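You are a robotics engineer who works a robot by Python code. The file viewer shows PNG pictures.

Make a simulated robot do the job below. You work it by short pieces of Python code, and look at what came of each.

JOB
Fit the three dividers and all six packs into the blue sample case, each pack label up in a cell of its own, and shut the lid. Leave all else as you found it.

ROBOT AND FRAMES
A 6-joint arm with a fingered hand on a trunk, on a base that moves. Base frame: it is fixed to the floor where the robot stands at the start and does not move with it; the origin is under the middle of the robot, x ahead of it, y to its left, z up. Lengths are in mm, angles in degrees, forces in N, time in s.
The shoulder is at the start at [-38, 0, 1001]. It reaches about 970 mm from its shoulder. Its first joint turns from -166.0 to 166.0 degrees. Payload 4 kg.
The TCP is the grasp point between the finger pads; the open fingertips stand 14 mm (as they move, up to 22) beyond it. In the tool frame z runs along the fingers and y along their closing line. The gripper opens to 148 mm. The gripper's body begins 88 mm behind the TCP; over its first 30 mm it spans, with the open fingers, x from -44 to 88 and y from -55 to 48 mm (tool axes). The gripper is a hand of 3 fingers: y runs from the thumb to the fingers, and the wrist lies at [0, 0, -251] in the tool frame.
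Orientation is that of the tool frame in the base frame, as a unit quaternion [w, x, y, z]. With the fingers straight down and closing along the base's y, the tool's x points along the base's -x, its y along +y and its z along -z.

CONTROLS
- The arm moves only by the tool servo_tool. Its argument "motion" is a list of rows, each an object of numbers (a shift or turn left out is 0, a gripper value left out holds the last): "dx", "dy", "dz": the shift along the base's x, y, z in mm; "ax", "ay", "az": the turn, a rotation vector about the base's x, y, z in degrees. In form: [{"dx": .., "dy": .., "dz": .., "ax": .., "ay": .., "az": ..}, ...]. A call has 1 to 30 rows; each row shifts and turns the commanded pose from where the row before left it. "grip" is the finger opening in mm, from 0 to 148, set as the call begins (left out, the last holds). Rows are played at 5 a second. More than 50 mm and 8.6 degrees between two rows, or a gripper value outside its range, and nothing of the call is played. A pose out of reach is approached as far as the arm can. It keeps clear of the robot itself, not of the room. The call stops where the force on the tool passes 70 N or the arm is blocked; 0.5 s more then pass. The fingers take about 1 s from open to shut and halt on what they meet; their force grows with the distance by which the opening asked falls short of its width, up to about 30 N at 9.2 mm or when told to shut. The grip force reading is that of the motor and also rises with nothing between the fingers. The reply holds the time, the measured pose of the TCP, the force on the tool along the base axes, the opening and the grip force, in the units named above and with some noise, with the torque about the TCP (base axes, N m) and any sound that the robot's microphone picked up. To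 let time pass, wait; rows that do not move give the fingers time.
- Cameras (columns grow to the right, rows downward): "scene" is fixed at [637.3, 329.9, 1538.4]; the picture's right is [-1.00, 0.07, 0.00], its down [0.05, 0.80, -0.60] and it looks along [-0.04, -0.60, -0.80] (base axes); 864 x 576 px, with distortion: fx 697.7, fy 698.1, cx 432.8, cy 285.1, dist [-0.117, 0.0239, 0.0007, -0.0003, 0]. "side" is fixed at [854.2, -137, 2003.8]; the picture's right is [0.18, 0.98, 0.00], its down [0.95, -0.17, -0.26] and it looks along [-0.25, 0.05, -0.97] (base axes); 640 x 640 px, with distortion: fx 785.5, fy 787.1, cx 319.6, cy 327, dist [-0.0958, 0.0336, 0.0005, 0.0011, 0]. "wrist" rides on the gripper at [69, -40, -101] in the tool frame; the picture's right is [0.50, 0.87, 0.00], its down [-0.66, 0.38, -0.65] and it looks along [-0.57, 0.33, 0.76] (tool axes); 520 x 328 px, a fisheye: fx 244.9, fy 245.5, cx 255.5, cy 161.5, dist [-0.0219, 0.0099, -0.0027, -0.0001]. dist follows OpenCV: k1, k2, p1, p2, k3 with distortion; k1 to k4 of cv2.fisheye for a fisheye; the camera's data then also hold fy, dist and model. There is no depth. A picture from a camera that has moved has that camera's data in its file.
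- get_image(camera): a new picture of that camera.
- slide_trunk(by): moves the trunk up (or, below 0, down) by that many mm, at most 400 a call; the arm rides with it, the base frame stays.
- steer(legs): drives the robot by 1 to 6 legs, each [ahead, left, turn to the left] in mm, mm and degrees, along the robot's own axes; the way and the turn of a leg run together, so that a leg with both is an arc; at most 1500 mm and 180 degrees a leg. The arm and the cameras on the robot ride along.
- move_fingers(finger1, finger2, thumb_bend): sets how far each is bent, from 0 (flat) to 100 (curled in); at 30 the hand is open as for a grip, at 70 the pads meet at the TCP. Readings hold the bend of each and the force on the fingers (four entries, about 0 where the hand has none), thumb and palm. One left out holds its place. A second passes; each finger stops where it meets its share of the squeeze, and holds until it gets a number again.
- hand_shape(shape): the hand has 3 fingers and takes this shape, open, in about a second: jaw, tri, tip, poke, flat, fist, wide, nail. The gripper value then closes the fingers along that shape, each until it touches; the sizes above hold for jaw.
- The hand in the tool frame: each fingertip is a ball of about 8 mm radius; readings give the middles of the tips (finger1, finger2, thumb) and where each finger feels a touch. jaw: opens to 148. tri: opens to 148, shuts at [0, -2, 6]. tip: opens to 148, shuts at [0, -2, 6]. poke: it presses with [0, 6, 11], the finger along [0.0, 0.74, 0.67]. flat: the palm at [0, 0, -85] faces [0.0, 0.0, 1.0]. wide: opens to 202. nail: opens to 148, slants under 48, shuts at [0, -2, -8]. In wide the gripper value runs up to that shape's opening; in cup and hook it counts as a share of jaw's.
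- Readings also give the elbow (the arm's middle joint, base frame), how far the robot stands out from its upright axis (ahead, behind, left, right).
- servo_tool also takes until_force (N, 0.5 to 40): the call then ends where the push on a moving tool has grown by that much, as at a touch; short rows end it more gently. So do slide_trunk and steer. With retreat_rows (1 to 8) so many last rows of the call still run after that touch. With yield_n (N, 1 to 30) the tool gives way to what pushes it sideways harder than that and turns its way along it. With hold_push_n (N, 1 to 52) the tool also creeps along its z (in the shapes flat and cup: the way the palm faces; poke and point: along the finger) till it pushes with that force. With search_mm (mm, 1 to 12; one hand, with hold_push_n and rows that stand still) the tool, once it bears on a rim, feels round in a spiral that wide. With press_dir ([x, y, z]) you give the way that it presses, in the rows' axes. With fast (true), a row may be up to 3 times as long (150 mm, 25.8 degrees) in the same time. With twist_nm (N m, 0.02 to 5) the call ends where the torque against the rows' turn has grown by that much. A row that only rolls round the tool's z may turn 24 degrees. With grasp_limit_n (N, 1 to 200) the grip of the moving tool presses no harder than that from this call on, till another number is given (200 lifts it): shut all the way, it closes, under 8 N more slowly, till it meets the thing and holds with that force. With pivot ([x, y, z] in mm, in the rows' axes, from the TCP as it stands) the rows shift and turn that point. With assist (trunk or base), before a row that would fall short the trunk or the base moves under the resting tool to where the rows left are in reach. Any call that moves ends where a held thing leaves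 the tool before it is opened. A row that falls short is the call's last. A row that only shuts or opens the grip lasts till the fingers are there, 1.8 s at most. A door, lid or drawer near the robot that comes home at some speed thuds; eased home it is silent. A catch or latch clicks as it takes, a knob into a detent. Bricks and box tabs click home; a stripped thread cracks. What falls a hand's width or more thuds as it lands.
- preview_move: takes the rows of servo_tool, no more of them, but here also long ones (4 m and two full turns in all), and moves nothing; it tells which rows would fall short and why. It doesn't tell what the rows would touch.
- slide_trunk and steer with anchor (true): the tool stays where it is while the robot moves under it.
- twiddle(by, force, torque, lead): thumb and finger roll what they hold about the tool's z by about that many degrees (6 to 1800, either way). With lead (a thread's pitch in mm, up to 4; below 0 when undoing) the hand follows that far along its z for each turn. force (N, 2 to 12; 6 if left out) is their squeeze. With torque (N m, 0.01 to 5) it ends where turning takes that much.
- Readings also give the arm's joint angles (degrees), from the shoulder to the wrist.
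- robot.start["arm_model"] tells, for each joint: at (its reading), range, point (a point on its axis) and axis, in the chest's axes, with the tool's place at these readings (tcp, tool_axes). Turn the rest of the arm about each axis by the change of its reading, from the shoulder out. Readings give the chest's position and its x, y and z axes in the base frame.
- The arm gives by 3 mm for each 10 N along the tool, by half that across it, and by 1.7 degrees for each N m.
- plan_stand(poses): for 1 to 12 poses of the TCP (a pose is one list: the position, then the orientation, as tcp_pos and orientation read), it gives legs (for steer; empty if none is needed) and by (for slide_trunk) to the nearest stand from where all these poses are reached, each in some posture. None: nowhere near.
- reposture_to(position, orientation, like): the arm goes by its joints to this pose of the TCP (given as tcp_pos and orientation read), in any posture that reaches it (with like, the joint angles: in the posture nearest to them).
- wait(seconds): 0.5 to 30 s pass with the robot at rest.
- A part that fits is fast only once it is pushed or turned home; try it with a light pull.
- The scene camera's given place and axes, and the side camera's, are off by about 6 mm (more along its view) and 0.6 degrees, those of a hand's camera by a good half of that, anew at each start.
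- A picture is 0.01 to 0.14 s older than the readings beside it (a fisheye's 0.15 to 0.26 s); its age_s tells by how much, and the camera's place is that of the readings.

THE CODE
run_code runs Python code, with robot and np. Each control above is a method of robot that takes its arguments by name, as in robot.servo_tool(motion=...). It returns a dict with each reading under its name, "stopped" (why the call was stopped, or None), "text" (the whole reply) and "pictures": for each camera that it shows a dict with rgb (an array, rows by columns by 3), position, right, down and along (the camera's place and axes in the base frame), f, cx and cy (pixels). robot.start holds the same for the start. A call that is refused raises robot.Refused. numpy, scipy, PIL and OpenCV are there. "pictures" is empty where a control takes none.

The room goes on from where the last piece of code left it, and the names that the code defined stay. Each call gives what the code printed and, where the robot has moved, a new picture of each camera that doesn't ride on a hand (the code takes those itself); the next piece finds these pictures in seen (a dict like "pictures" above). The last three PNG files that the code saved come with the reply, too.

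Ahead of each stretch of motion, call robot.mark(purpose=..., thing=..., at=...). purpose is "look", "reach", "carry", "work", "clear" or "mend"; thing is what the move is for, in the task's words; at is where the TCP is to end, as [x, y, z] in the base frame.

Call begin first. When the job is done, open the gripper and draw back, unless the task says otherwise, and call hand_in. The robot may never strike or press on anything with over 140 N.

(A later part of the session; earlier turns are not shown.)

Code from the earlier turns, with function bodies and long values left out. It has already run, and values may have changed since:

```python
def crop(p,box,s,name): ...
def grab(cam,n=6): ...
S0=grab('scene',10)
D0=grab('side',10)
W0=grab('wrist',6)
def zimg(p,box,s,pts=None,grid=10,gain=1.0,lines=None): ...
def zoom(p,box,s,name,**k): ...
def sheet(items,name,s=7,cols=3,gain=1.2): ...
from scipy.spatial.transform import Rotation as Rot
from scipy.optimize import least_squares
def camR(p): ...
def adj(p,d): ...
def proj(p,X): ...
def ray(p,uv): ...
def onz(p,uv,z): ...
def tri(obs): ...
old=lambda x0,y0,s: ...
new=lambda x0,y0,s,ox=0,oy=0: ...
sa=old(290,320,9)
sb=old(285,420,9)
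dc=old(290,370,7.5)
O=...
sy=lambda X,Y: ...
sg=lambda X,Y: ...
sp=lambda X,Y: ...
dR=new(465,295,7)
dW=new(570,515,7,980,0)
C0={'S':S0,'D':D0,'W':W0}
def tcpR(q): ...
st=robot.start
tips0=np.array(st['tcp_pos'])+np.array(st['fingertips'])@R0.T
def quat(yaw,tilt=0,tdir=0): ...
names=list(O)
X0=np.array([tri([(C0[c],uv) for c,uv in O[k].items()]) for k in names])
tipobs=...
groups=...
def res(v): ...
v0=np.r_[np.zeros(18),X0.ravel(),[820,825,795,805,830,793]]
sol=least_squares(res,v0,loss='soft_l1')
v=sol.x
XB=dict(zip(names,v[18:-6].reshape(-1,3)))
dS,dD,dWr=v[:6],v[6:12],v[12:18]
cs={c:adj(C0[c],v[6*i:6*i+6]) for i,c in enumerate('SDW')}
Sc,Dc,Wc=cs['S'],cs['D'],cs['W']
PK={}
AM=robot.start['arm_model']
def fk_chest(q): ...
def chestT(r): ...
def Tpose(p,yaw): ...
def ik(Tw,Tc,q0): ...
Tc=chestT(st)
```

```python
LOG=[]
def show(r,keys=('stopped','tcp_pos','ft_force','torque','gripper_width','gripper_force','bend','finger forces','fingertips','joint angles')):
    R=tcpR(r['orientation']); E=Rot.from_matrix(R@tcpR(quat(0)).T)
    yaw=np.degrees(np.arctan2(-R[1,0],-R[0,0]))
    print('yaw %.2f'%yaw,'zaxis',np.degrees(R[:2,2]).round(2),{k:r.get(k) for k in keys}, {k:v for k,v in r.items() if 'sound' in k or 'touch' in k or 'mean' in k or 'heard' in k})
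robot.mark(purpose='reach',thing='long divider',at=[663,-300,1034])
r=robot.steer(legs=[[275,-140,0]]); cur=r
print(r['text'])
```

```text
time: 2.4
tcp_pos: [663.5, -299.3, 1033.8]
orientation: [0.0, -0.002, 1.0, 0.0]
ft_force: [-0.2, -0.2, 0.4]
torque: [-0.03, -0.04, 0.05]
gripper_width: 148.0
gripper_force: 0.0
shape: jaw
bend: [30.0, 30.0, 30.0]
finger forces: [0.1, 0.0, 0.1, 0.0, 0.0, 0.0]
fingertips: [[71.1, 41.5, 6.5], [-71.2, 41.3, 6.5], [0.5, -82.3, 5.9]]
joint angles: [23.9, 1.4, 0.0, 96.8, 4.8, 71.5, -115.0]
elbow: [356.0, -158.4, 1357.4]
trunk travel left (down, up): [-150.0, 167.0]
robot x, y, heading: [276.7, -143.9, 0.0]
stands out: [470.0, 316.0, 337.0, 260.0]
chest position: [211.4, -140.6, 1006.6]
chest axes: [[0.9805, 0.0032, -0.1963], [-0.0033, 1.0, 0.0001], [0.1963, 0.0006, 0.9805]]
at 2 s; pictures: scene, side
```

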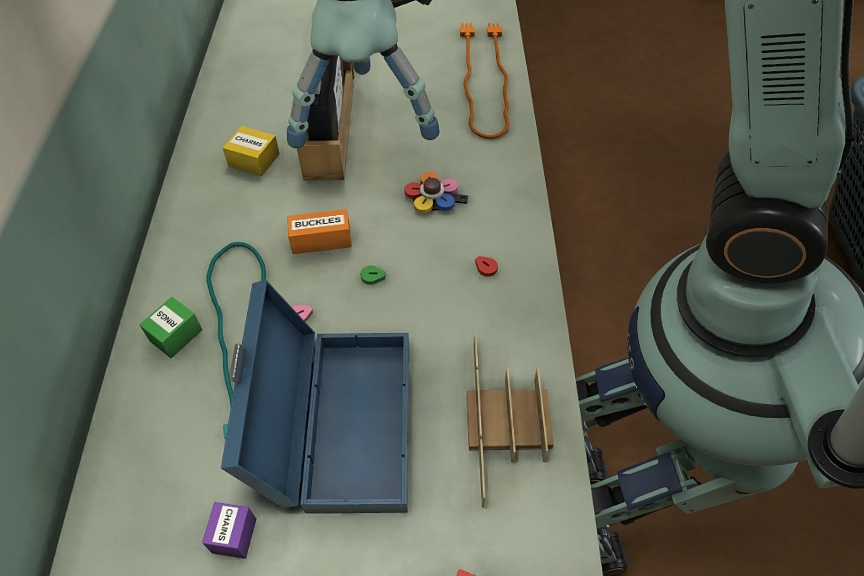

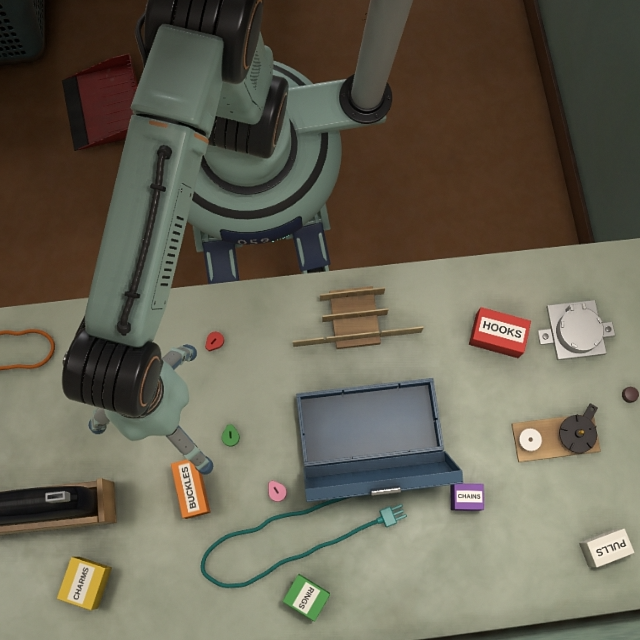

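```python
SN=[]
def snap(n=4,cams=('scene','side','wrist')):
    d={'r':cur}
    for c in cams: d[{'scene':'S','side':'D','wrist':'W'}[c]]=grab(c,n)
    SN.append(d); return d
def cam(d,c): return adj(d[c],{'S':dS,'D':dD,'W':dWr}[c])
def tipsW(r): return np.array(r['tcp_pos'])+np.array(r['fingertips'])@tcpR(r['orientation']).T
SN.append({'r':st,'S':S0,'D':D0,'W':W0})
d=snap(6)
allp=np.array(list(XB.values()))
zoom(d['W'],(180,20,480,300),4.5,'a.png',pts=proj(cam(d,'W'),allp),gain=1.3,grid=20)
sheet([(d['S'],(275,40,455,160),proj(cam(d,'S'),tipsW(cur))),(d['D'],(70,330,250,490),proj(cam(d,'D'),tipsW(cur)))],'b.png',s=5,cols=1)
print({a:b for a,b in d['W'].items() if a in('position','right','down','along')})
```

```text
{'position': array([ 597.4, -339.4, 1134.5]), 'right': array([-5.026e-01,  8.646e-01, -3.000e-04]), 'down': array([0.6539, 0.3804, 0.6539]), 'along': array([ 0.5655,  0.3284, -0.7565])}
at 2 s; pictures: a.png, b.png
```

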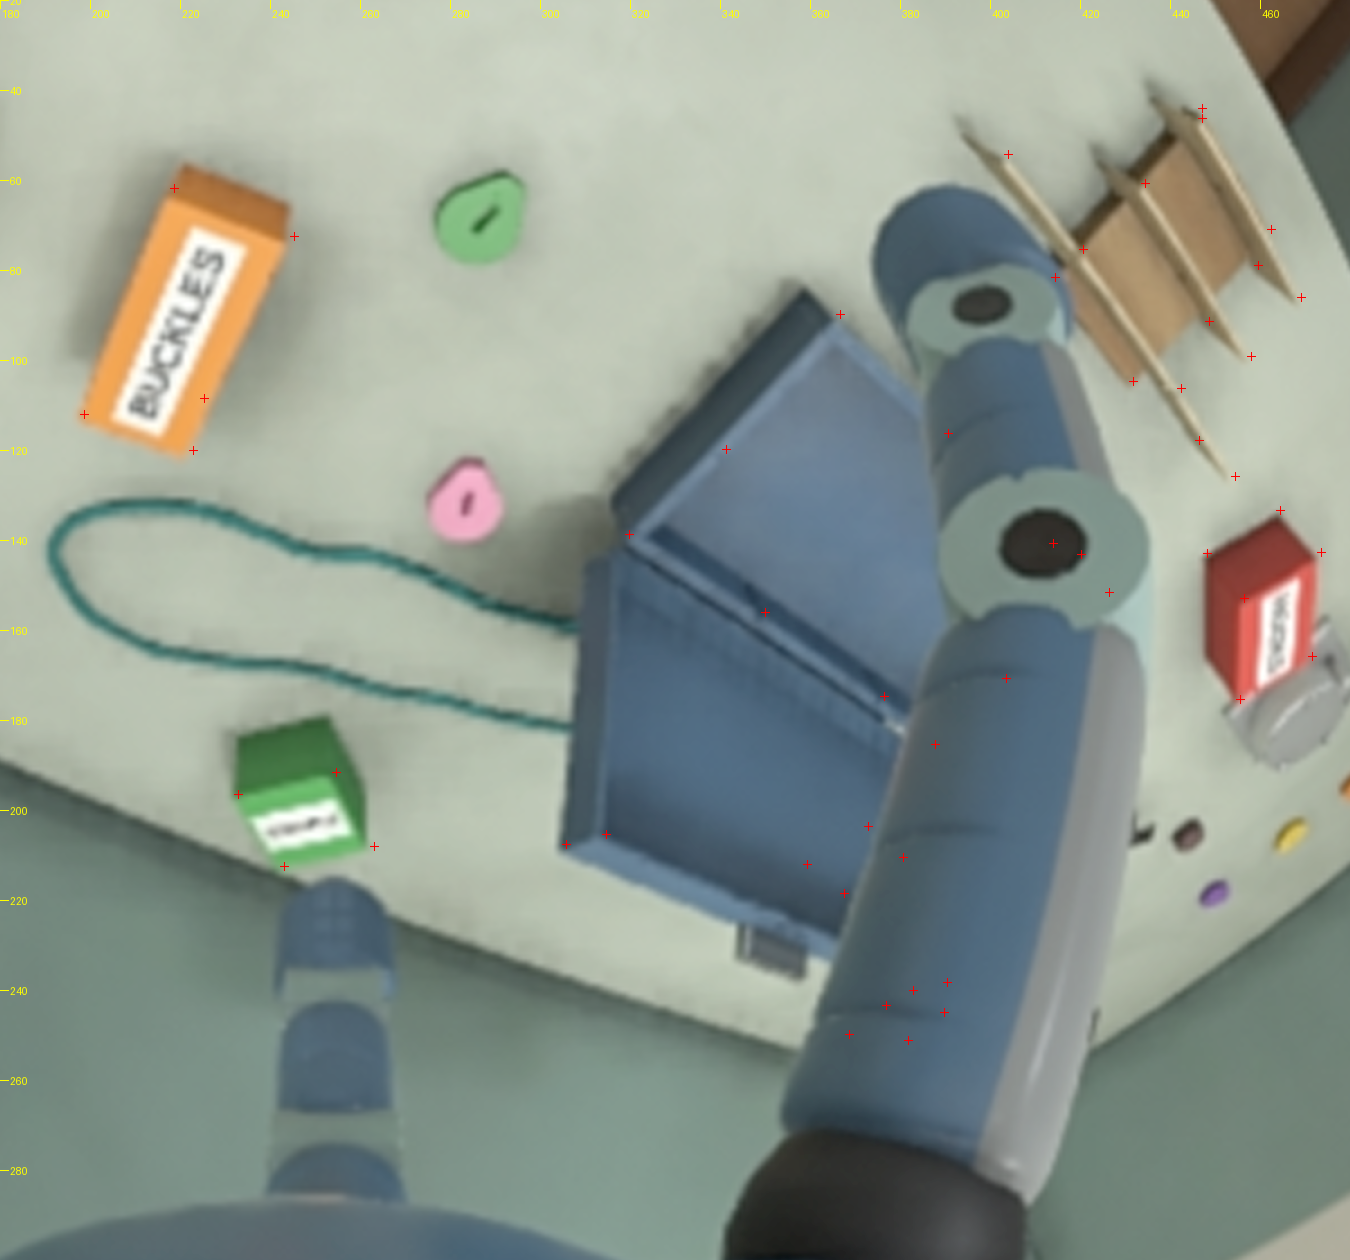

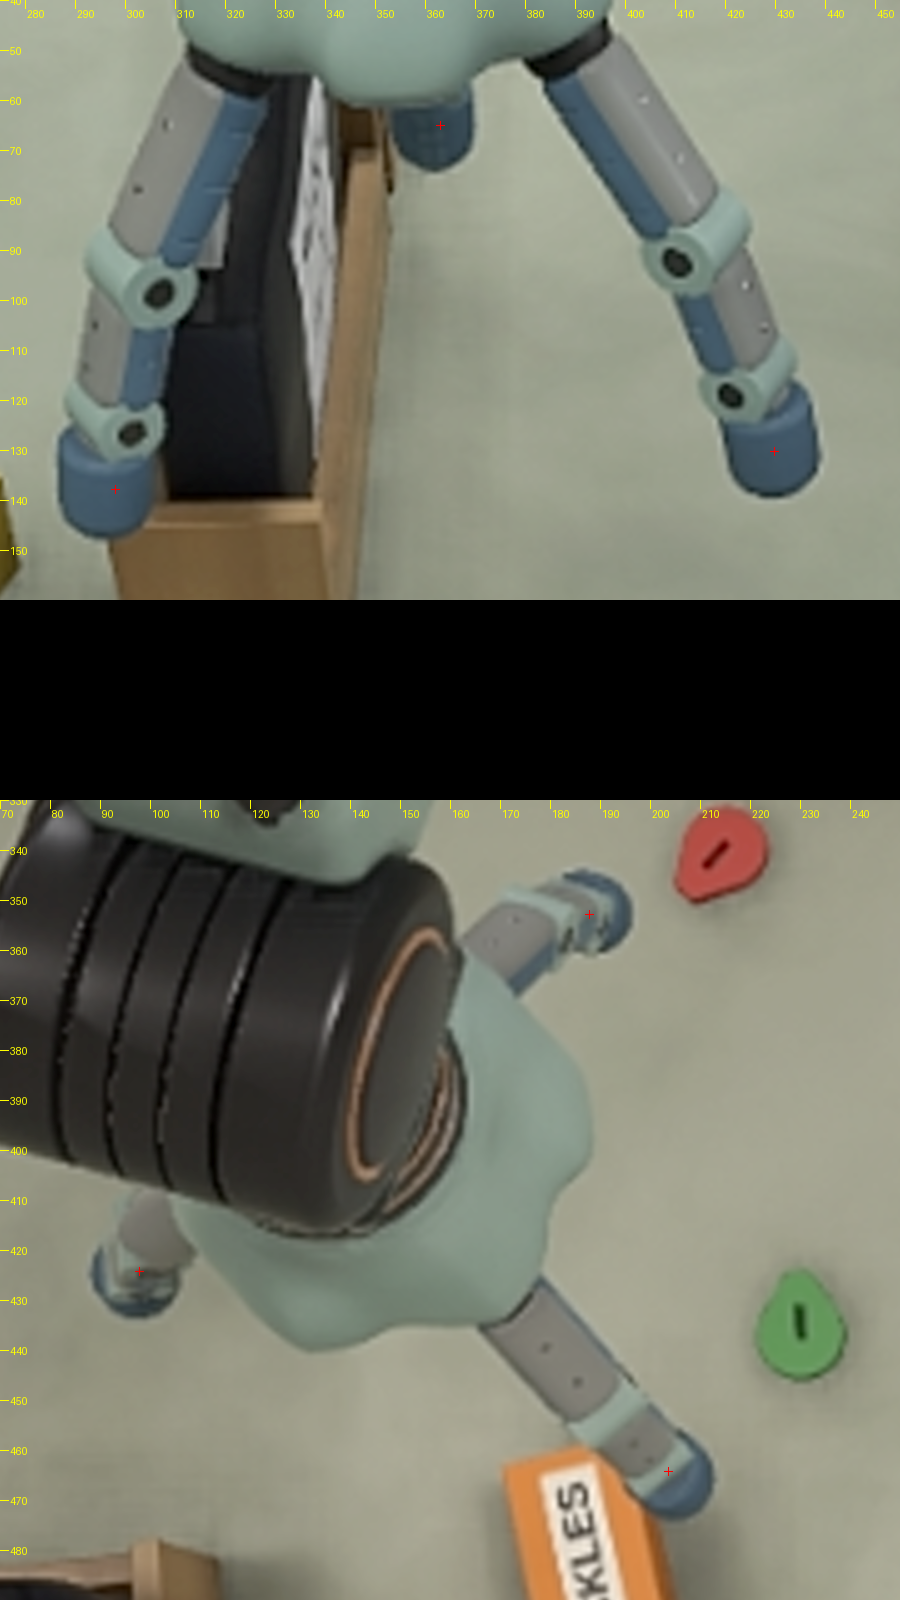

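```python
for i in range(3):
    r=robot.wait(seconds=0.5); p=robot.get_image(camera='wrist')['pictures']['wrist']
    R=tcpR(r['orientation'])
    print(r['tcp_pos'],r['orientation'],r['chest position'],r['robot x, y, heading'],p['position'],((p['position']-r['tcp_pos'])@R).round(1),(chestT(r)@fk_chest(r['joint angles']))[:3,3].round(1),r['ft_force'])
print(r['text']); cur=r
```

```text
[663.7, -299.4, 1033.9] [0.0, -0.002, 1.0, 0.0] [211.6, -140.7, 1006.5] [277.1, -144.1, 0.0] [ 597.5 -339.6 1134.6] [  66.4  -39.9 -100.7] [ 666.2 -299.2 1033.9] [0.2, -0.5, 0.1]
[663.7, -299.5, 1033.9] [0.0, -0.002, 1.0, 0.0] [211.6, -140.7, 1006.5] [277.1, -144.1, 0.0] [ 597.5 -339.6 1134.6] [  66.4  -39.8 -100.7] [ 666.2 -299.2 1033.9] [-0.5, 0.4, -0.3]
[663.7, -299.4, 1033.9] [0.0, -0.002, 1.0, 0.0] [211.6, -140.7, 1006.5] [277.1, -144.1, 0.0] [ 597.5 -339.6 1134.6] [  66.4  -39.9 -100.7] [ 666.2 -299.2 1033.9] [-0.3, 0.2, -0.3]
time: 3.9
tcp_pos: [663.7, -299.4, 1033.9]
orientation: [0.0, -0.002, 1.0, 0.0]
ft_force: [-0.3, 0.2, -0.3]
mean force: [-0.06, 0.18, 0.34]
torque: [-0.01, 0.0, 0.01]
gripper_width: 148.0
gripper_force: 0.1
shape: jaw
bend: [30.0, 30.0, 30.0]
finger forces: [0.0, 0.0, 0.1, 0.2, 0.0, 0.0]
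fingertips: [[71.1, 41.5, 6.5], [-71.2, 41.3, 6.5], [0.5, -82.3, 5.9]]
joint angles: [23.9, 1.4, 0.0, 96.8, 4.8, 71.5, -115.0]
elbow: [355.4, -158.4, 1357.7]
trunk travel left (down, up): [-150.0, 167.0]
robot x, y, heading: [277.1, -144.1, 0.0]
stands out: [470.0, 316.0, 338.0, 260.0]
chest position: [211.6, -140.7, 1006.5]
chest axes: [[0.9806, 0.0032, -0.196], [-0.0033, 1.0, 0.0], [0.196, 0.0006, 0.9806]]
at 4 s; pictures: scene, side
```

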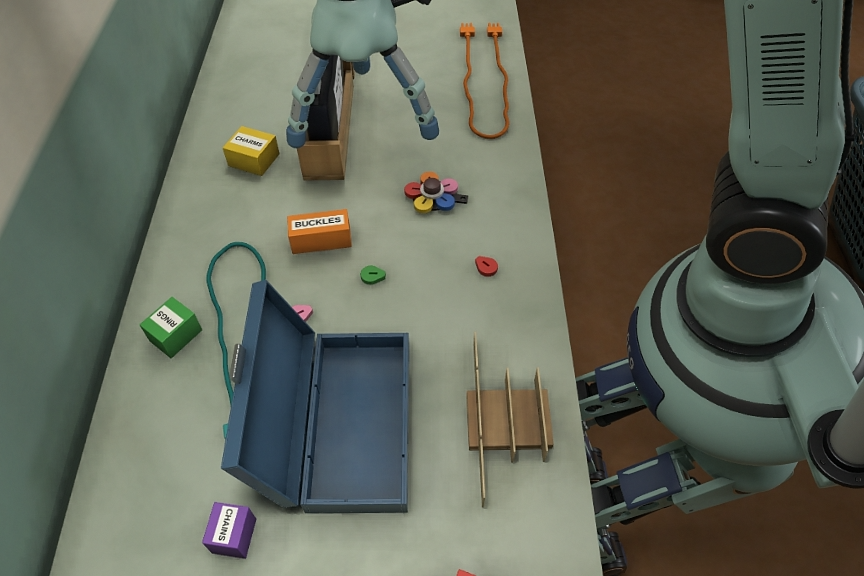

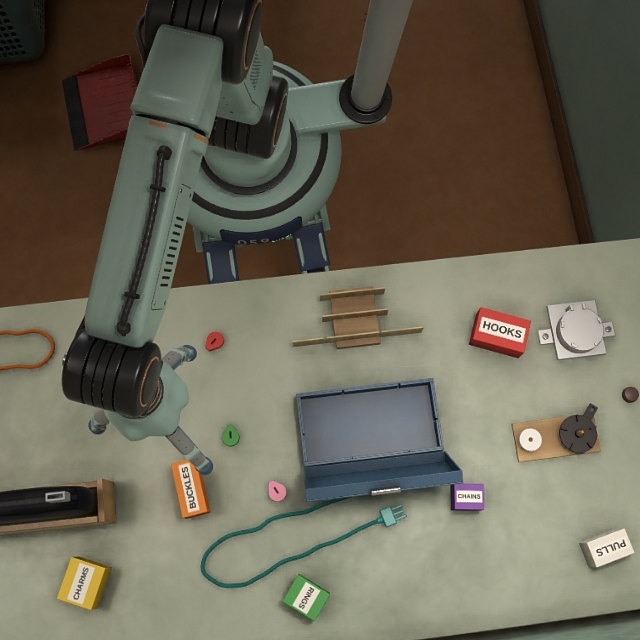

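```python
RcT=tcpR(quat(0)).T@camR(W0)   # placeholder, refined below
RcT=tcpR(st['orientation']).T@camR(W0); pcT=tcpR(st['orientation']).T@(W0['position']-np.array(st['tcp_pos']))
def toolpose(p=None):
    if p is None: p=robot.get_image(camera='wrist')['pictures']['wrist']
    R=camR(p)@RcT.T; return p['position']-R@pcT,R
def yawof(R,near=0):
    y=np.degrees(np.arctan2(-R[1,0],-R[0,0])); return y+360*round((near-y)/360)
YAW=0.0
def Rz(a): return Rot.from_euler('z',a,degrees=True).as_matrix()
def Ry(yaw): return tcpR(quat(yaw))
def path_rows(p0,R0,wps,yaw1,yaw0,step=42,astep=8.2,tilt=None,yawspan=(0,1),minrows=2,rnd=0.5):
    pts=[np.array(p0,float)]+[np.array(q,float) for q in wps]
    # round the corners
    dense=[pts[0]]
    for i in range(1,len(pts)-1):
        a,b,c=pts[i-1],pts[i],pts[i+1]
        k=min(np.linalg.norm(a-b),np.linalg.norm(c-b))*rnd
        A=b+(a-b)/np.linalg.norm(a-b)*k; Cc=b+(c-b)/np.linalg.norm(c-b)*k
        for t in np.linspace(0,1,12): dense.append((1-t)**2*A+2*t*(1-t)*b+t*t*Cc)
    dense.append(pts[-1]); dense=np.array(dense)
    s=np.r_[0,np.cumsum(np.linalg.norm(np.diff(dense,axis=0),axis=1)+1e-9)]
    R1=Ry(yaw1) if tilt is None else Rot.from_rotvec(np.radians(tilt)).as_matrix()@Ry(yaw1)
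    e0=Rot.from_matrix(R0@Ry(yaw0).T).as_rotvec(); e1=Rot.from_matrix(R1@Ry(yaw1).T).as_rotvec()
    for n in range(minrows,90):
        v=np.minimum(1,np.minimum(np.arange(n)+0.8,n-np.arange(n)-0.3)/2.0); u=np.r_[0,np.cumsum(v)]/v.sum()
        Pp=np.stack([np.interp(u*s[-1],s,dense[:,k]) for k in range(3)],1)
        f=np.clip((u-yawspan[0])/(yawspan[1]-yawspan[0]),0,1)
        Rs=[Rot.from_rotvec(e0+(e1-e0)*g).as_matrix()@Ry(yaw0+(yaw1-yaw0)*g) for g in f]
        dP=np.diff(Pp,axis=0); dA=np.array([np.degrees(Rot.from_matrix(Rs[i+1]@Rs[i].T).as_rotvec()) for i in range(n)])
        if np.linalg.norm(dP,axis=1).max()<=step and np.linalg.norm(dA,axis=1).max()<=astep: break
    return [dict(dx=float(a[0]),dy=float(a[1]),dz=float(a[2]),ax=float(b[0]),ay=float(b[1]),az=float(b[2])) for a,b in zip(dP,dA)]
def rep():
    global TP,TR,YAW
    TP,TR=toolpose(); YAW=yawof(TR,YAW)
    print('t',cur['time'],'stop:',cur['stopped'],'| TP',TP.round(2),'yaw %.2f'%YAW,'ztilt',np.degrees(TR[:2,2]).round(2),'| read',cur['tcp_pos'],'F',cur.get('mean force',cur['ft_force']),'T',cur['torque'],'w',cur['gripper_width'],'gf',cur['gripper_force'])
    print('   tips',cur['fingertips'],'bend',cur['bend'],'ff',cur['finger forces'],'q',cur['joint angles'])
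    known=('time','tcp_pos','orientation','ft_force','mean force','torque','gripper_width','gripper_force','shape','bend','finger forces','fingertips','joint angles','elbow','trunk travel','robot x','stands out','chest')
    ex=[l for l in cur['text'].split('\n') if not l.startswith(known)]
    if ex: print('   >>',ex)
def go(wps,yaw=None,grip=None,preview=False,kw={},**k):
    global cur,YAW
    p0,R0=toolpose(); y0=yawof(R0,YAW); yaw=y0 if yaw is None else yaw
    rows=path_rows(p0,R0,wps,yaw,y0,**k)
    if preview:
        print(len(rows),robot.preview_move(motion=rows[:30])['text']); return rows
    for i in range(0,len(rows),30):
        a=dict(kw); 
        if grip is not None: a['grip']=grip
        cur=robot.servo_tool(motion=rows[i:i+30],**a)
        if cur['stopped']: break
    YAW=yaw; rep()
def rel(rows,**k):
    global cur
    cur=robot.servo_tool(motion=[dict(zip(('dx','dy','dz','ax','ay','az'),map(float,q))) for q in rows],**k); rep()
rep()
Lmid=(XB['L_m']+XB['L_p'])/2; print(Lmid)
pre=Lmid+Ry(86.6)@np.array([0,3.2,0]); pre[2]=868
go([[570,-70,960],pre],yaw=86.6,preview=True);
```

```text
t 3.9 stop: None | TP [ 666.5  -300.35 1033.49] yaw 0.22 ztilt [0.15 0.07] | read [663.7, -299.4, 1033.9] F [-0.06, 0.18, 0.34] T [-0.01, 0.0, 0.01] w 148.0 gf 0.1
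   tips [[71.1, 41.5, 6.5], [-71.2, 41.3, 6.5], [0.5, -82.3, 5.9]] bend [30.0, 30.0, 30.0] ff [0.0, 0.0, 0.1, 0.2, 0.0, 0.0] q [23.9, 1.4, 0.0, 96.8, 4.8, 71.5, -115.0]
[555.54072807 -21.76150425 831.70858133]
13 every row is in reach
fingertips at the last pose, as now bent (base frame): [[506.0, -90.0, 862.0], [514.0, 52.0, 862.0], [633.0, -26.0, 862.0]]
at 4 s; pictures: scene, side
```

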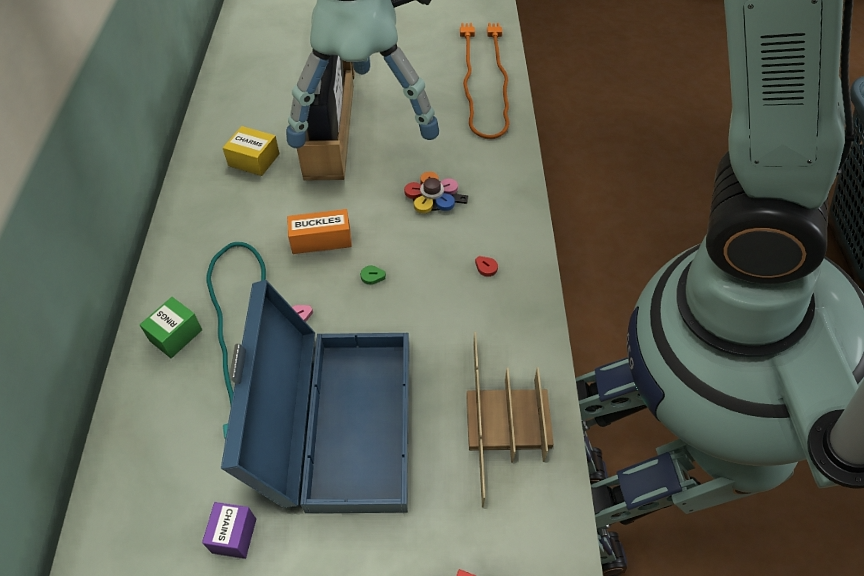

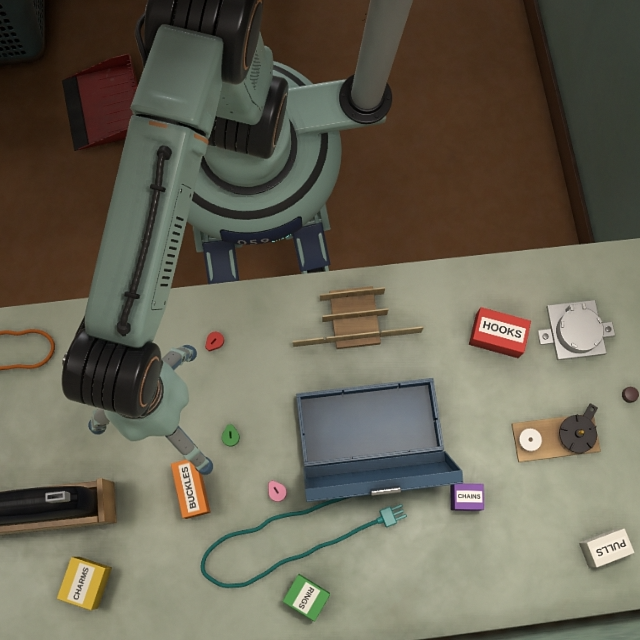

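```python
robot.mark(purpose='reach',thing='long divider',at=[float(x) for x in pre])
go([[570,-70,960],pre],yaw=86.6,grip=28)
d=snap(6)
zoom(d['W'],(0,0,520,328),2.8,'a.png',pts=proj(cam(d,'W'),allp),gain=1.3,grid=20)
zoom(d['S'],(400,220,620,520),4.5,'b.png',pts=proj(cam(d,'S'),tipsW(cur)),gain=1.3,grid=20)
```

```text
t 7.0 stop: None | TP [552.51 -20.79 868.69] yaw 86.69 ztilt [0.08 0.06] | read [551.6, -22.0, 869.1] F [-0.4, 0.4, -0.3] T [0.02, -0.02, 0.0] w 26.7 gf 0.1
   tips [[18.0, 11.5, 5.5], [-18.7, 11.7, 6.3], [-0.4, -21.4, 6.9]] bend [63.0, 63.0, 62.0] ff [0.0, 0.0, 0.0, 0.0, 0.1, 0.0] q [-22.9, -2.6, 0.0, 133.7, -7.3, 38.6, -148.2]
   >> ["joints allow a turn about the tool's z of: [320.0, -20.0]"]
at 7 s; pictures: scene, side, a.png, b.png
```

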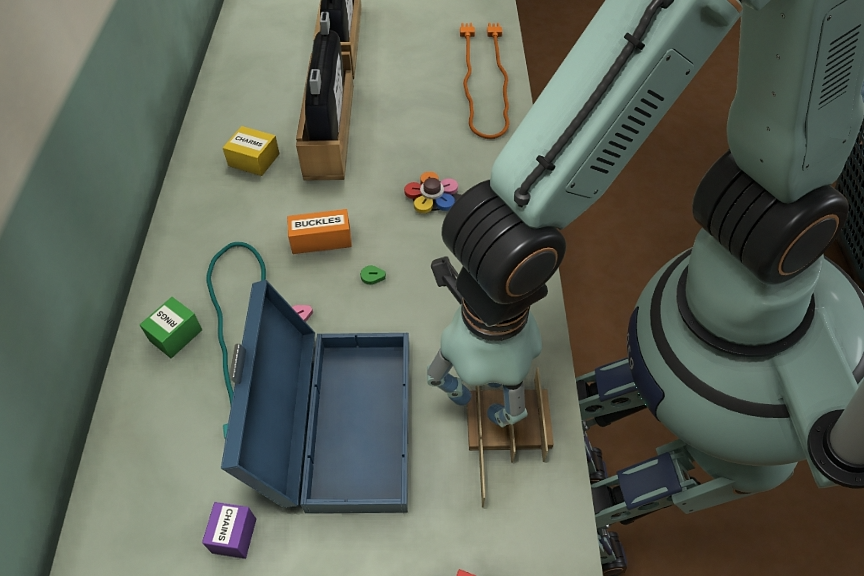

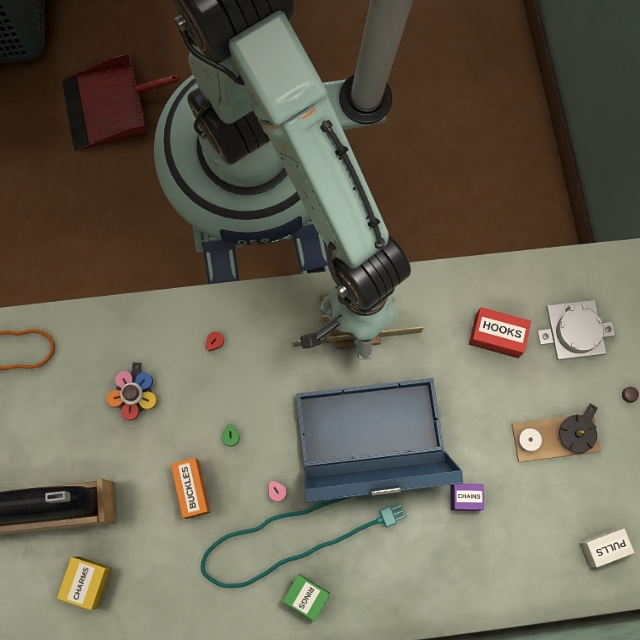

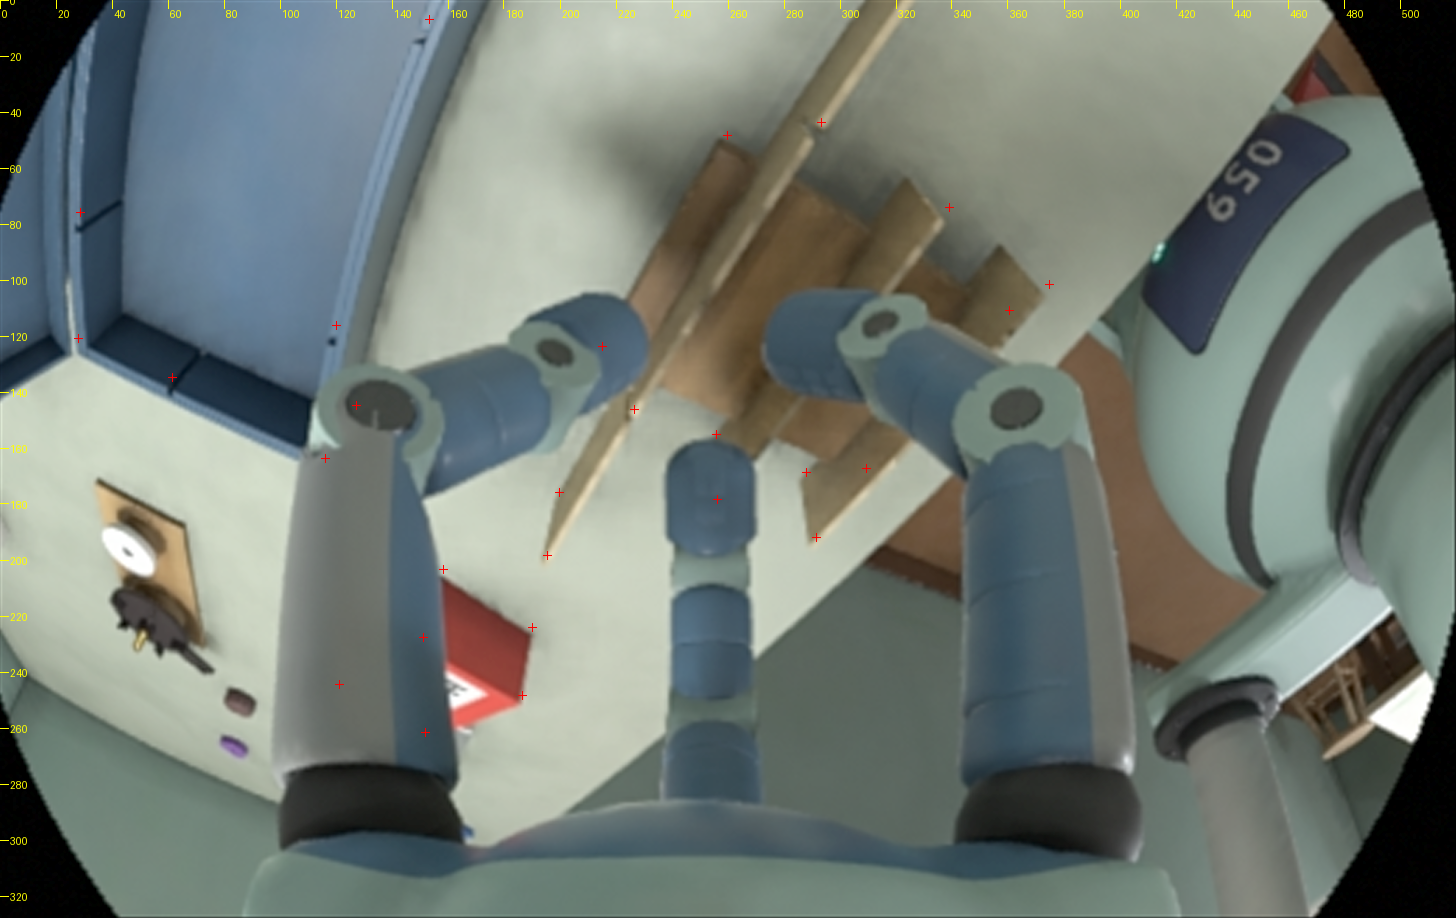

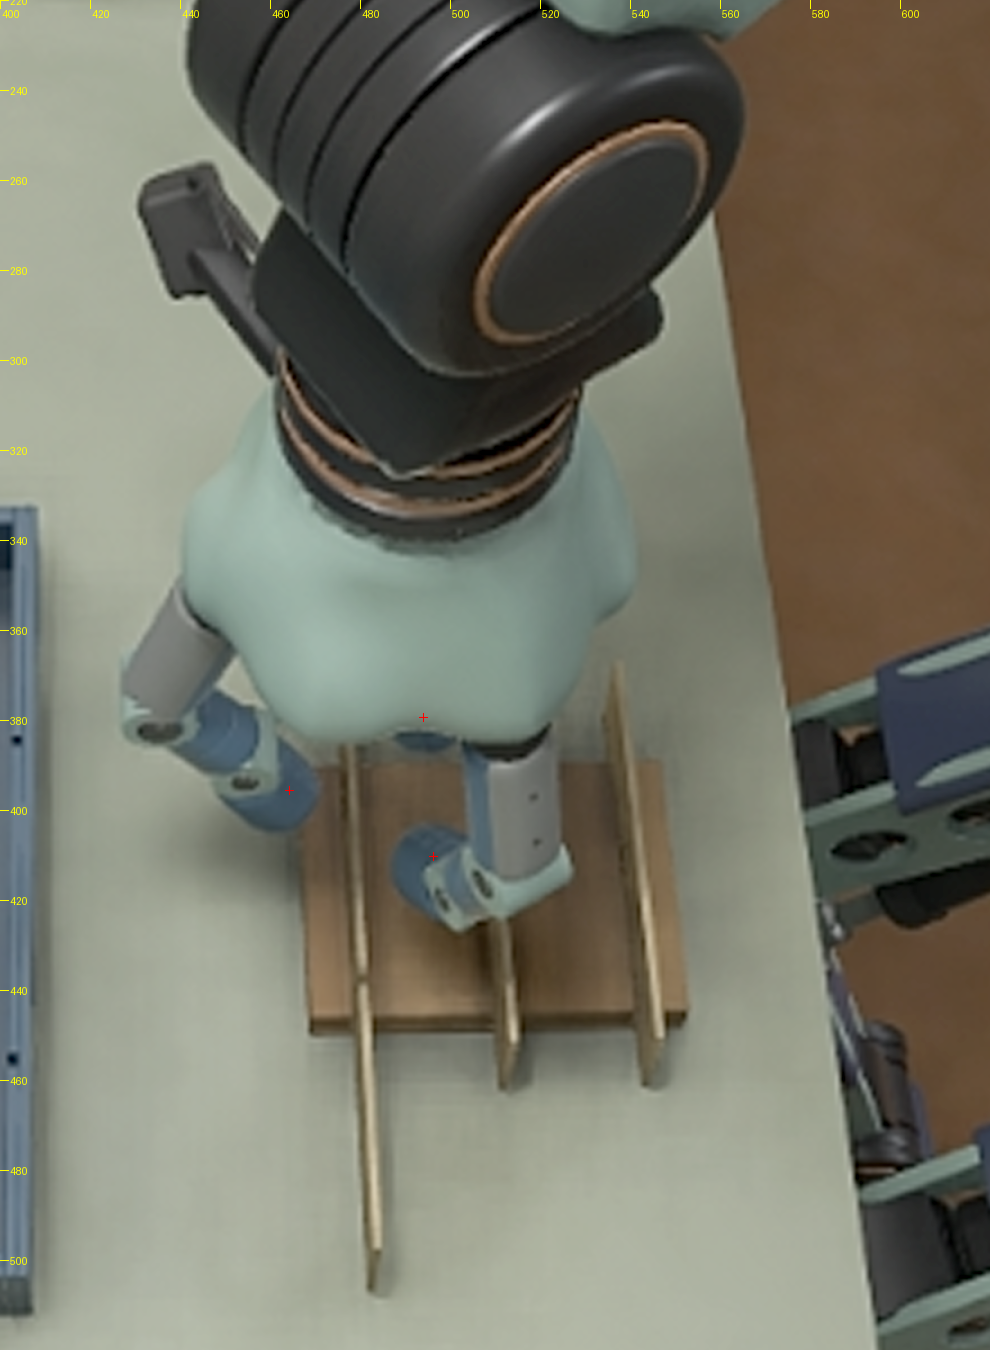

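```python
zoom(d['W'],(10,0,180,180),7,'a.png',gain=1.3)
zoom(d['W'],(180,30,390,210),7,'b.png',gain=1.3)
```

```text
at 7 s; pictures: a.png, b.png
```

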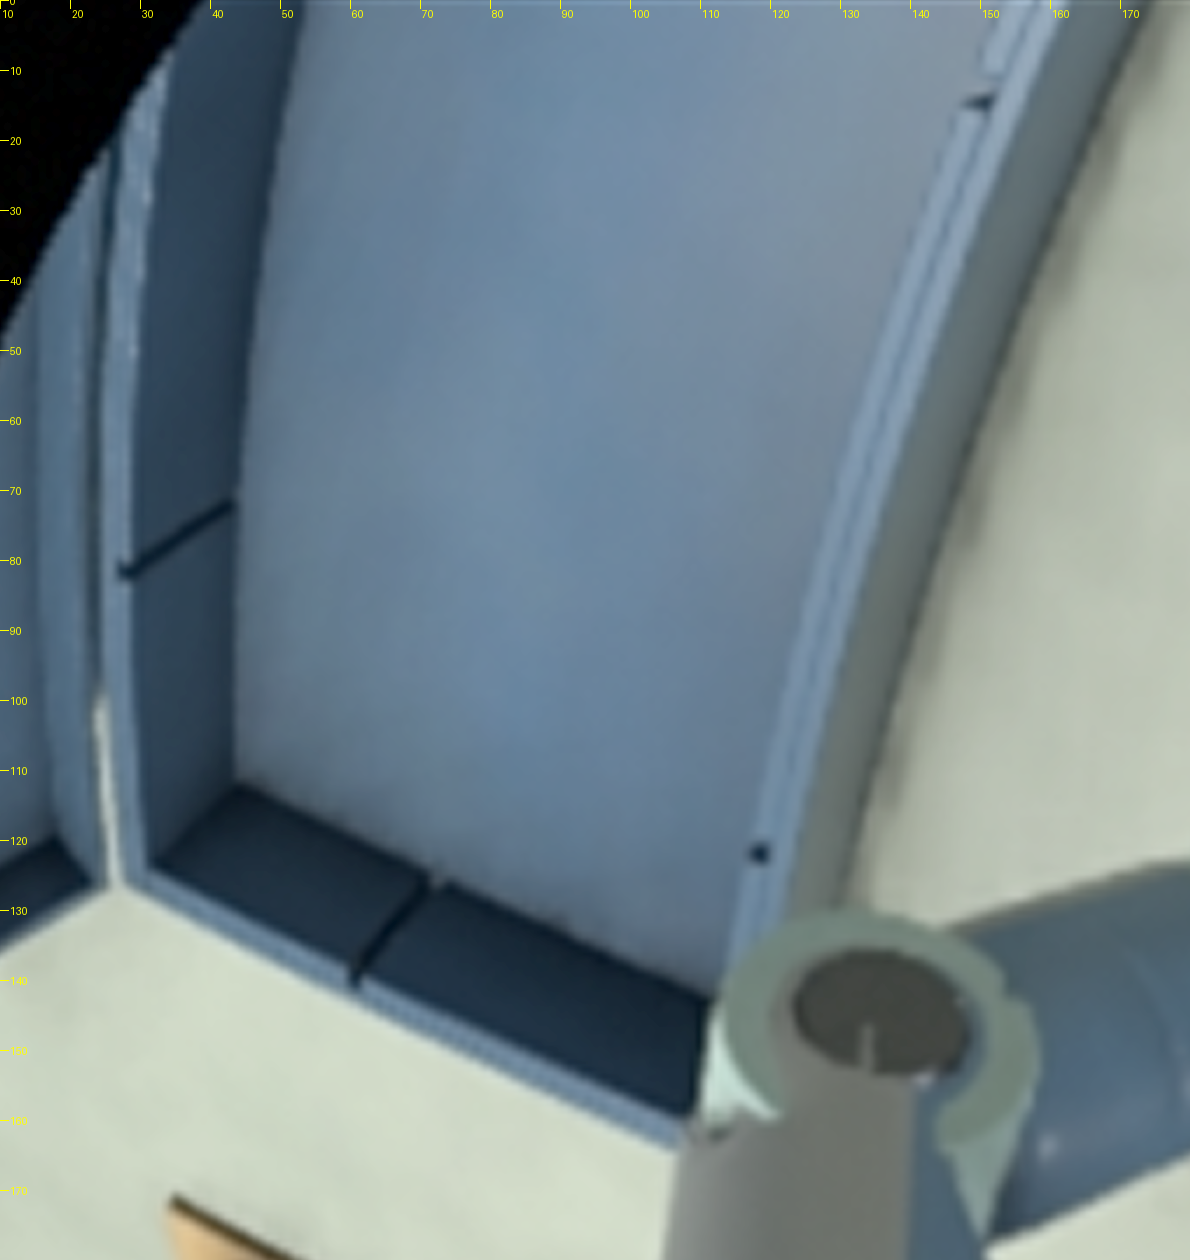

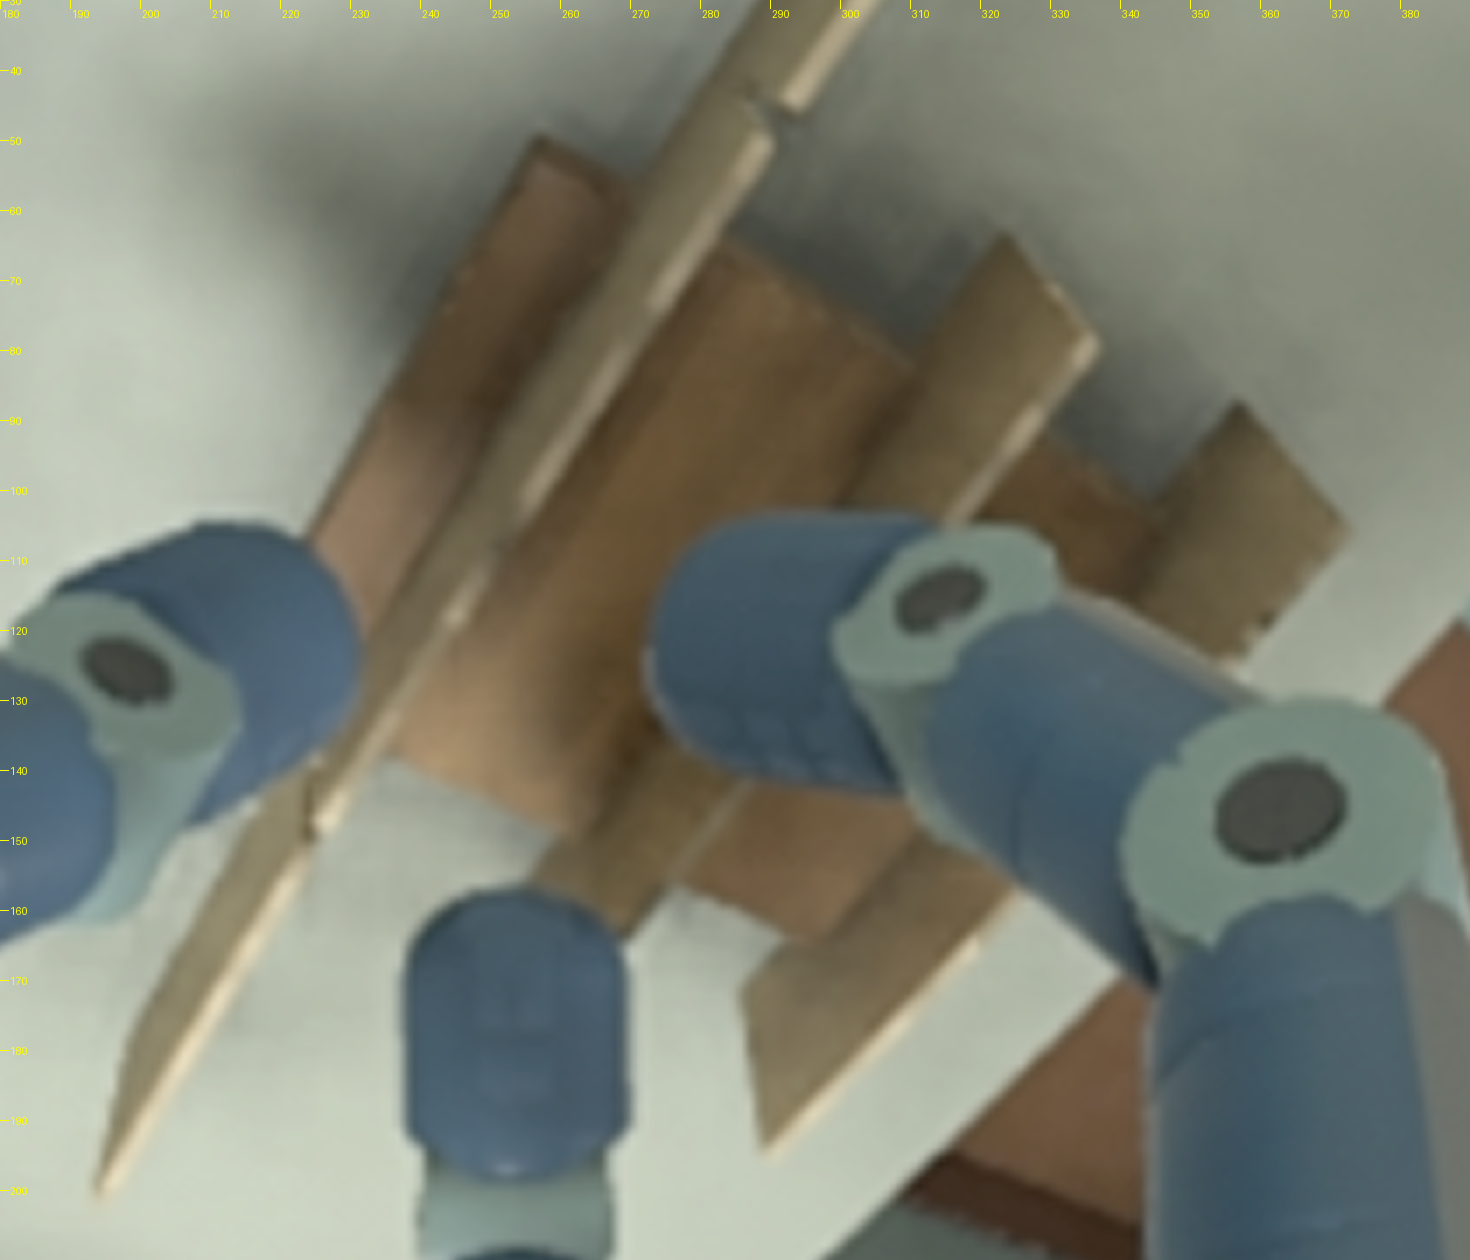

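```python
# generic observation store: OBS[name] = list of (snapshot index, camera key, uv)
OBS={k:[(0,c,uv) for c,uv in o.items()] for k,o in O.items()}
def add(i,c,**kv):
    for k,uv in kv.items(): OBS.setdefault(k,[]).append((i,c,uv))
a=new(180,20,4.5)
add(1,'W',o2=a(172,190),o3=a(287,238),o4=a(187,459),o1=a(78,421),g1=a(234,797),g2=a(332,775),g3=a(369,850),g4=a(279,870),c_nm=a(836,320),c_hm=a(626,541),L_p=a(1232,482),A_p=a(1248,359),B_p=a(1297,303),lid_tm=a(559,849),lid_rm=a(600,840),R_fp=a(1129,383),r1b=a(1278,516),r4b=a(1205,558))
a=new(10,0,7);b=new(180,30,7)
add(2,'W',s_n1=a(985,88),s_n2=a(760,852),s_ep=a(357,978),s_h2=a(124,571),c_hp=a(122,889),L_n1=b(778,124),L_n2=b(316,842),L_p=b(101,1198),A_m=b(1094,338),B_m=b(1348,521),B_p=b(765,1156),R_fm=b(541,152),Bb_p=b(741,988),Lb_p=b(128,1045))
add(2,'W',i_hp=a(150,864),f_hp=a(238,785)); add(0,'S',i_hp=sb(196,710)); add(0,'D',i_hp=dc(1124,572),f_hp=dc(1105,573))
TIPO=[(0,c,i,uv) for c,i,uv in tipobs]
a=new(275,40,5); TIPO+=[(1,'S',1,a(106,491)),(1,'S',0,a(773,451)),(1,'S',2,a(433,128))]
a=new(70,330,5,0,800); TIPO+=[(1,'D',1,a(670,1476)),(1,'D',0,a(592,911)),(1,'D',2,a(136,1276))]
TIPO+=[(2,'W',2,b(243,648)),(2,'W',0,b(770,648)),(2,'W',1,b(516,995))]
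a=new(400,220,4.5); TIPO+=[(2,'S',2,a(278,790)),(2,'S',1,a(433,866))]
groups[0].append('i_hp')
def bundle(verbose=True):
    global dS,dD,dWr,dT,XB,GZ,dV
    nm=[k for k in OBS if len(OBS[k])>=2]
    Xi=np.array([XB[k] if k in XB else tri([(cam(SN[i],c),uv) for i,c,uv in OBS[k]]) for k in nm])
    views=sorted({(i,c) for k in nm for i,c,_ in OBS[k]}|{(i,c) for i,c,_,_ in TIPO})
    wv=[i for i,c in views if c=='W']
    per={vw:([j for j,k in enumerate(nm) for i,c,_ in OBS[k] if (i,c)==vw],np.array([uv for k in nm for i,c,uv in OBS[k] if (i,c)==vw])) for vw in views}
    tp={i:toolpose(SN[i]['W']) for i,_,_,_ in TIPO}
    gi=[[nm.index(k) for k in g if k in nm] for g in groups]; n=len(nm); nw=len(wv)
    def f(v,ret=False):
        dd={'S':v[:6],'D':v[6:12],'W':v[12:18]}; dt=v[18:21]; X=v[21:21+3*n].reshape(-1,3); dv=v[21+3*n:21+3*n+6*nw].reshape(-1,6); gz=v[21+3*n+6*nw:]
        r=[];out={}
        cams={(i,c):adj(SN[i][c],dd[c]+(dv[wv.index(i)] if c=='W' else 0)) for i,c in views}
        for vw,(ix,uv) in per.items():
            if len(ix): e=proj(cams[vw],X[ix])-uv; out[vw]=e; r.append(e.ravel()/(0.45 if vw[1]=='W' else 0.3))
        for i,c,j,uv in TIPO:
            P_,R_=tp[i]; t=P_+dt+R_@np.array(SN[i]['r']['fingertips'][j]); e=proj(cams[(i,c)],t)[0]-uv; out[(i,c,j)]=e; r.append(e/1.2)
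        for g,z in zip(gi,gz): r.append((X[g,2]-z)/0.4)
        r+=[v[0:6]/[4,4,8,.4,.4,.4],v[6:12]/[4,4,8,.4,.4,.4],v[12:18]/[2.5,2.5,4,.25,.25,.25],dt/0.3,(dv/[.3,.3,.3,.05,.05,.05]).ravel()]
        return out if ret else np.concatenate(r)
    v0=np.r_[dS,dD,dWr,np.zeros(3),Xi.ravel(),np.zeros(6*nw),[np.mean(Xi[g,2]) for g in gi]]
    s=least_squares(f,v0,loss='soft_l1',max_nfev=40); v=s.x
    dS,dD,dWr,dT=v[:6],v[6:12],v[12:18],v[18:21]; XB.update(dict(zip(nm,v[21:21+3*n].reshape(-1,3)))); GZ=v[21+3*n+6*nw:]; dV=dict(zip(wv,v[21+3*n:21+3*n+6*nw].reshape(-1,6)))
    np.set_printoptions(suppress=True,linewidth=160)
    print(v[:18].reshape(3,6).round(2),dT.round(2),GZ.round(1)); print({k:x.round(2) for k,x in dV.items()})
    for k,e in f(v,True).items():
        if len(k)==2: print(k,'rms',np.sqrt((e**2).mean()).round(2),[(nm[j],q.round(1).tolist()) for j,q in zip(per[k][0],e) if abs(q).max()>0.9])
        elif verbose: print(k,e.round(1),end='; ')
bundle()
print()
for k in XB:
    if k[0] in 'csLABif': print(k,XB[k].round(1))
```

```text
[[ 9.11  2.21  6.15 -0.22 -0.09  0.31]
 [ 0.2  -0.45  1.9   0.5   0.15 -0.31]
 [ 0.79  0.16 -2.95 -0.38  0.28  0.41]] [-0.25  0.03  0.  ] [827.3 832.1 803.  809.8 835.7 800.1]
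{0: array([-0.17,  0.2 , -0.01, -0.04, -0.01, -0.01]), 1: array([ 0.21,  0.02,  0.04, -0.  ,  0.05, -0.05]), 2: array([-0.02, -0.23, -0.05,  0.03, -0.02,  0.18])}
(0, 'D') rms 0.2 []
(0, 'S') rms 0.17 []
(0, 'W') rms 0.39 [('c_hm', [-0.6, 1.1])]
(1, 'W') rms 0.33 [('o2', [-0.6, 1.0])]
(2, 'W') rms 0.34 [('c_hp', [-0.1, -1.3])]
(0, 'S', 1) [ 0.4 -0.2]; (0, 'S', 0) [-2.5  0.6]; (0, 'D', 1) [-0.6 -0.4]; (0, 'D', 2) [ 0.9 -1.3]; (0, 'W', 2) [-0.4  0.7]; (0, 'W', 0) [-2.4  1.5]; (0, 'W', 1) [-0.8 -3.1]; (1, 'S', 1) [ 0.8 -0.3]; (1, 'S', 0) [-2.   0.5]; (1, 'S', 2) [0.3 0.4]; (1, 'D', 1) [-1.1  0.4]; (1, 'D', 0) [-0.8  2.8]; (1, 'D', 2) [0.6 0.4]; (2, 'W', 2) [2.2 3.9]; (2, 'W', 0) [-2.8  5.3]; (2, 'W', 1) [ 0.1 -1.2]; (2, 'S', 2) [ 1.6 -0.1]; (2, 'S', 1) [-1.1 -2.4]; 
c_nm [ 629.3 -129.   827.1]
c_hm [ 738.8 -135.3  827. ]
c_np [641.2  80.8 827.1]
c_hp [751.3  74.4 827.4]
s_em [ 692.2 -128.5  827.3]
s_ep [703.8  72.8 827.3]
s_n1 [637.5 -58.6 827.3]
s_n2 [642.4  27.7 827.6]
s_h1 [738.6 -63.8 827.5]
s_h2 [743.8  22.3 827.5]
cb_np [641.2  80.8 800. ]
L_m [ 549.2 -121.5  832.2]
L_p [561.1  82.1 832.1]
L_n1 [552.1 -71.6 831.8]
L_n2 [557.1  14.9 831.9]
A_m [517.4 -69.3 832.3]
A_p [523.2  34.3 832.2]
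B_m [482.5 -67.4 832.2]
B_p [488.3  36.1 832.3]
Lb_p [561.6  82.4 803.3]
Ab_p [523.5  34.2 803. ]
Bb_p [488.6  36.  802.7]
i_hp [744.9  69.1 827.3]
f_hp [742.7  68.8 806.6]
at 7 s; pictures: none, as the robot has not moved
```

```python
Lmid=(XB['L_m']+XB['L_p'])/2
g=Lmid+Ry(86.65)@np.array([0,3.1,0]); g[2]=828.5
robot.mark(purpose='reach',thing='long divider',at=[float(x) for x in g])
go([g],yaw=86.65,grip=20,step=14)
d=snap(3)
zoom(d['W'],(140,0,400,240),5,'a.png',gain=1.3,grid=20)
zoom(d['S'],(420,350,580,520),6,'b.png',gain=1.3,grid=20)
```

```text
t 8.2 stop: None | TP [551.21 -20.24 828.03] yaw 86.60 ztilt [0.01 0.06] | read [551.0, -19.9, 828.3] F [-0.9, 0.5, -1.1] T [0.01, -0.01, 0.01] w 19.7 gf 0.1
   tips [[15.0, 9.1, 6.0], [-16.1, 9.1, 6.7], [-0.2, -17.7, 6.3]] bend [65.0, 65.0, 64.0] ff [0.0, 0.0, 0.1, 0.0, 0.0, 0.0] q [-22.6, 2.9, 0.0, 135.9, -8.5, 31.0, -146.9]
   >> ["joints allow a turn about the tool's z of: [320.0, -20.0]"]
at 8 s; pictures: scene, side, a.png, b.png
```

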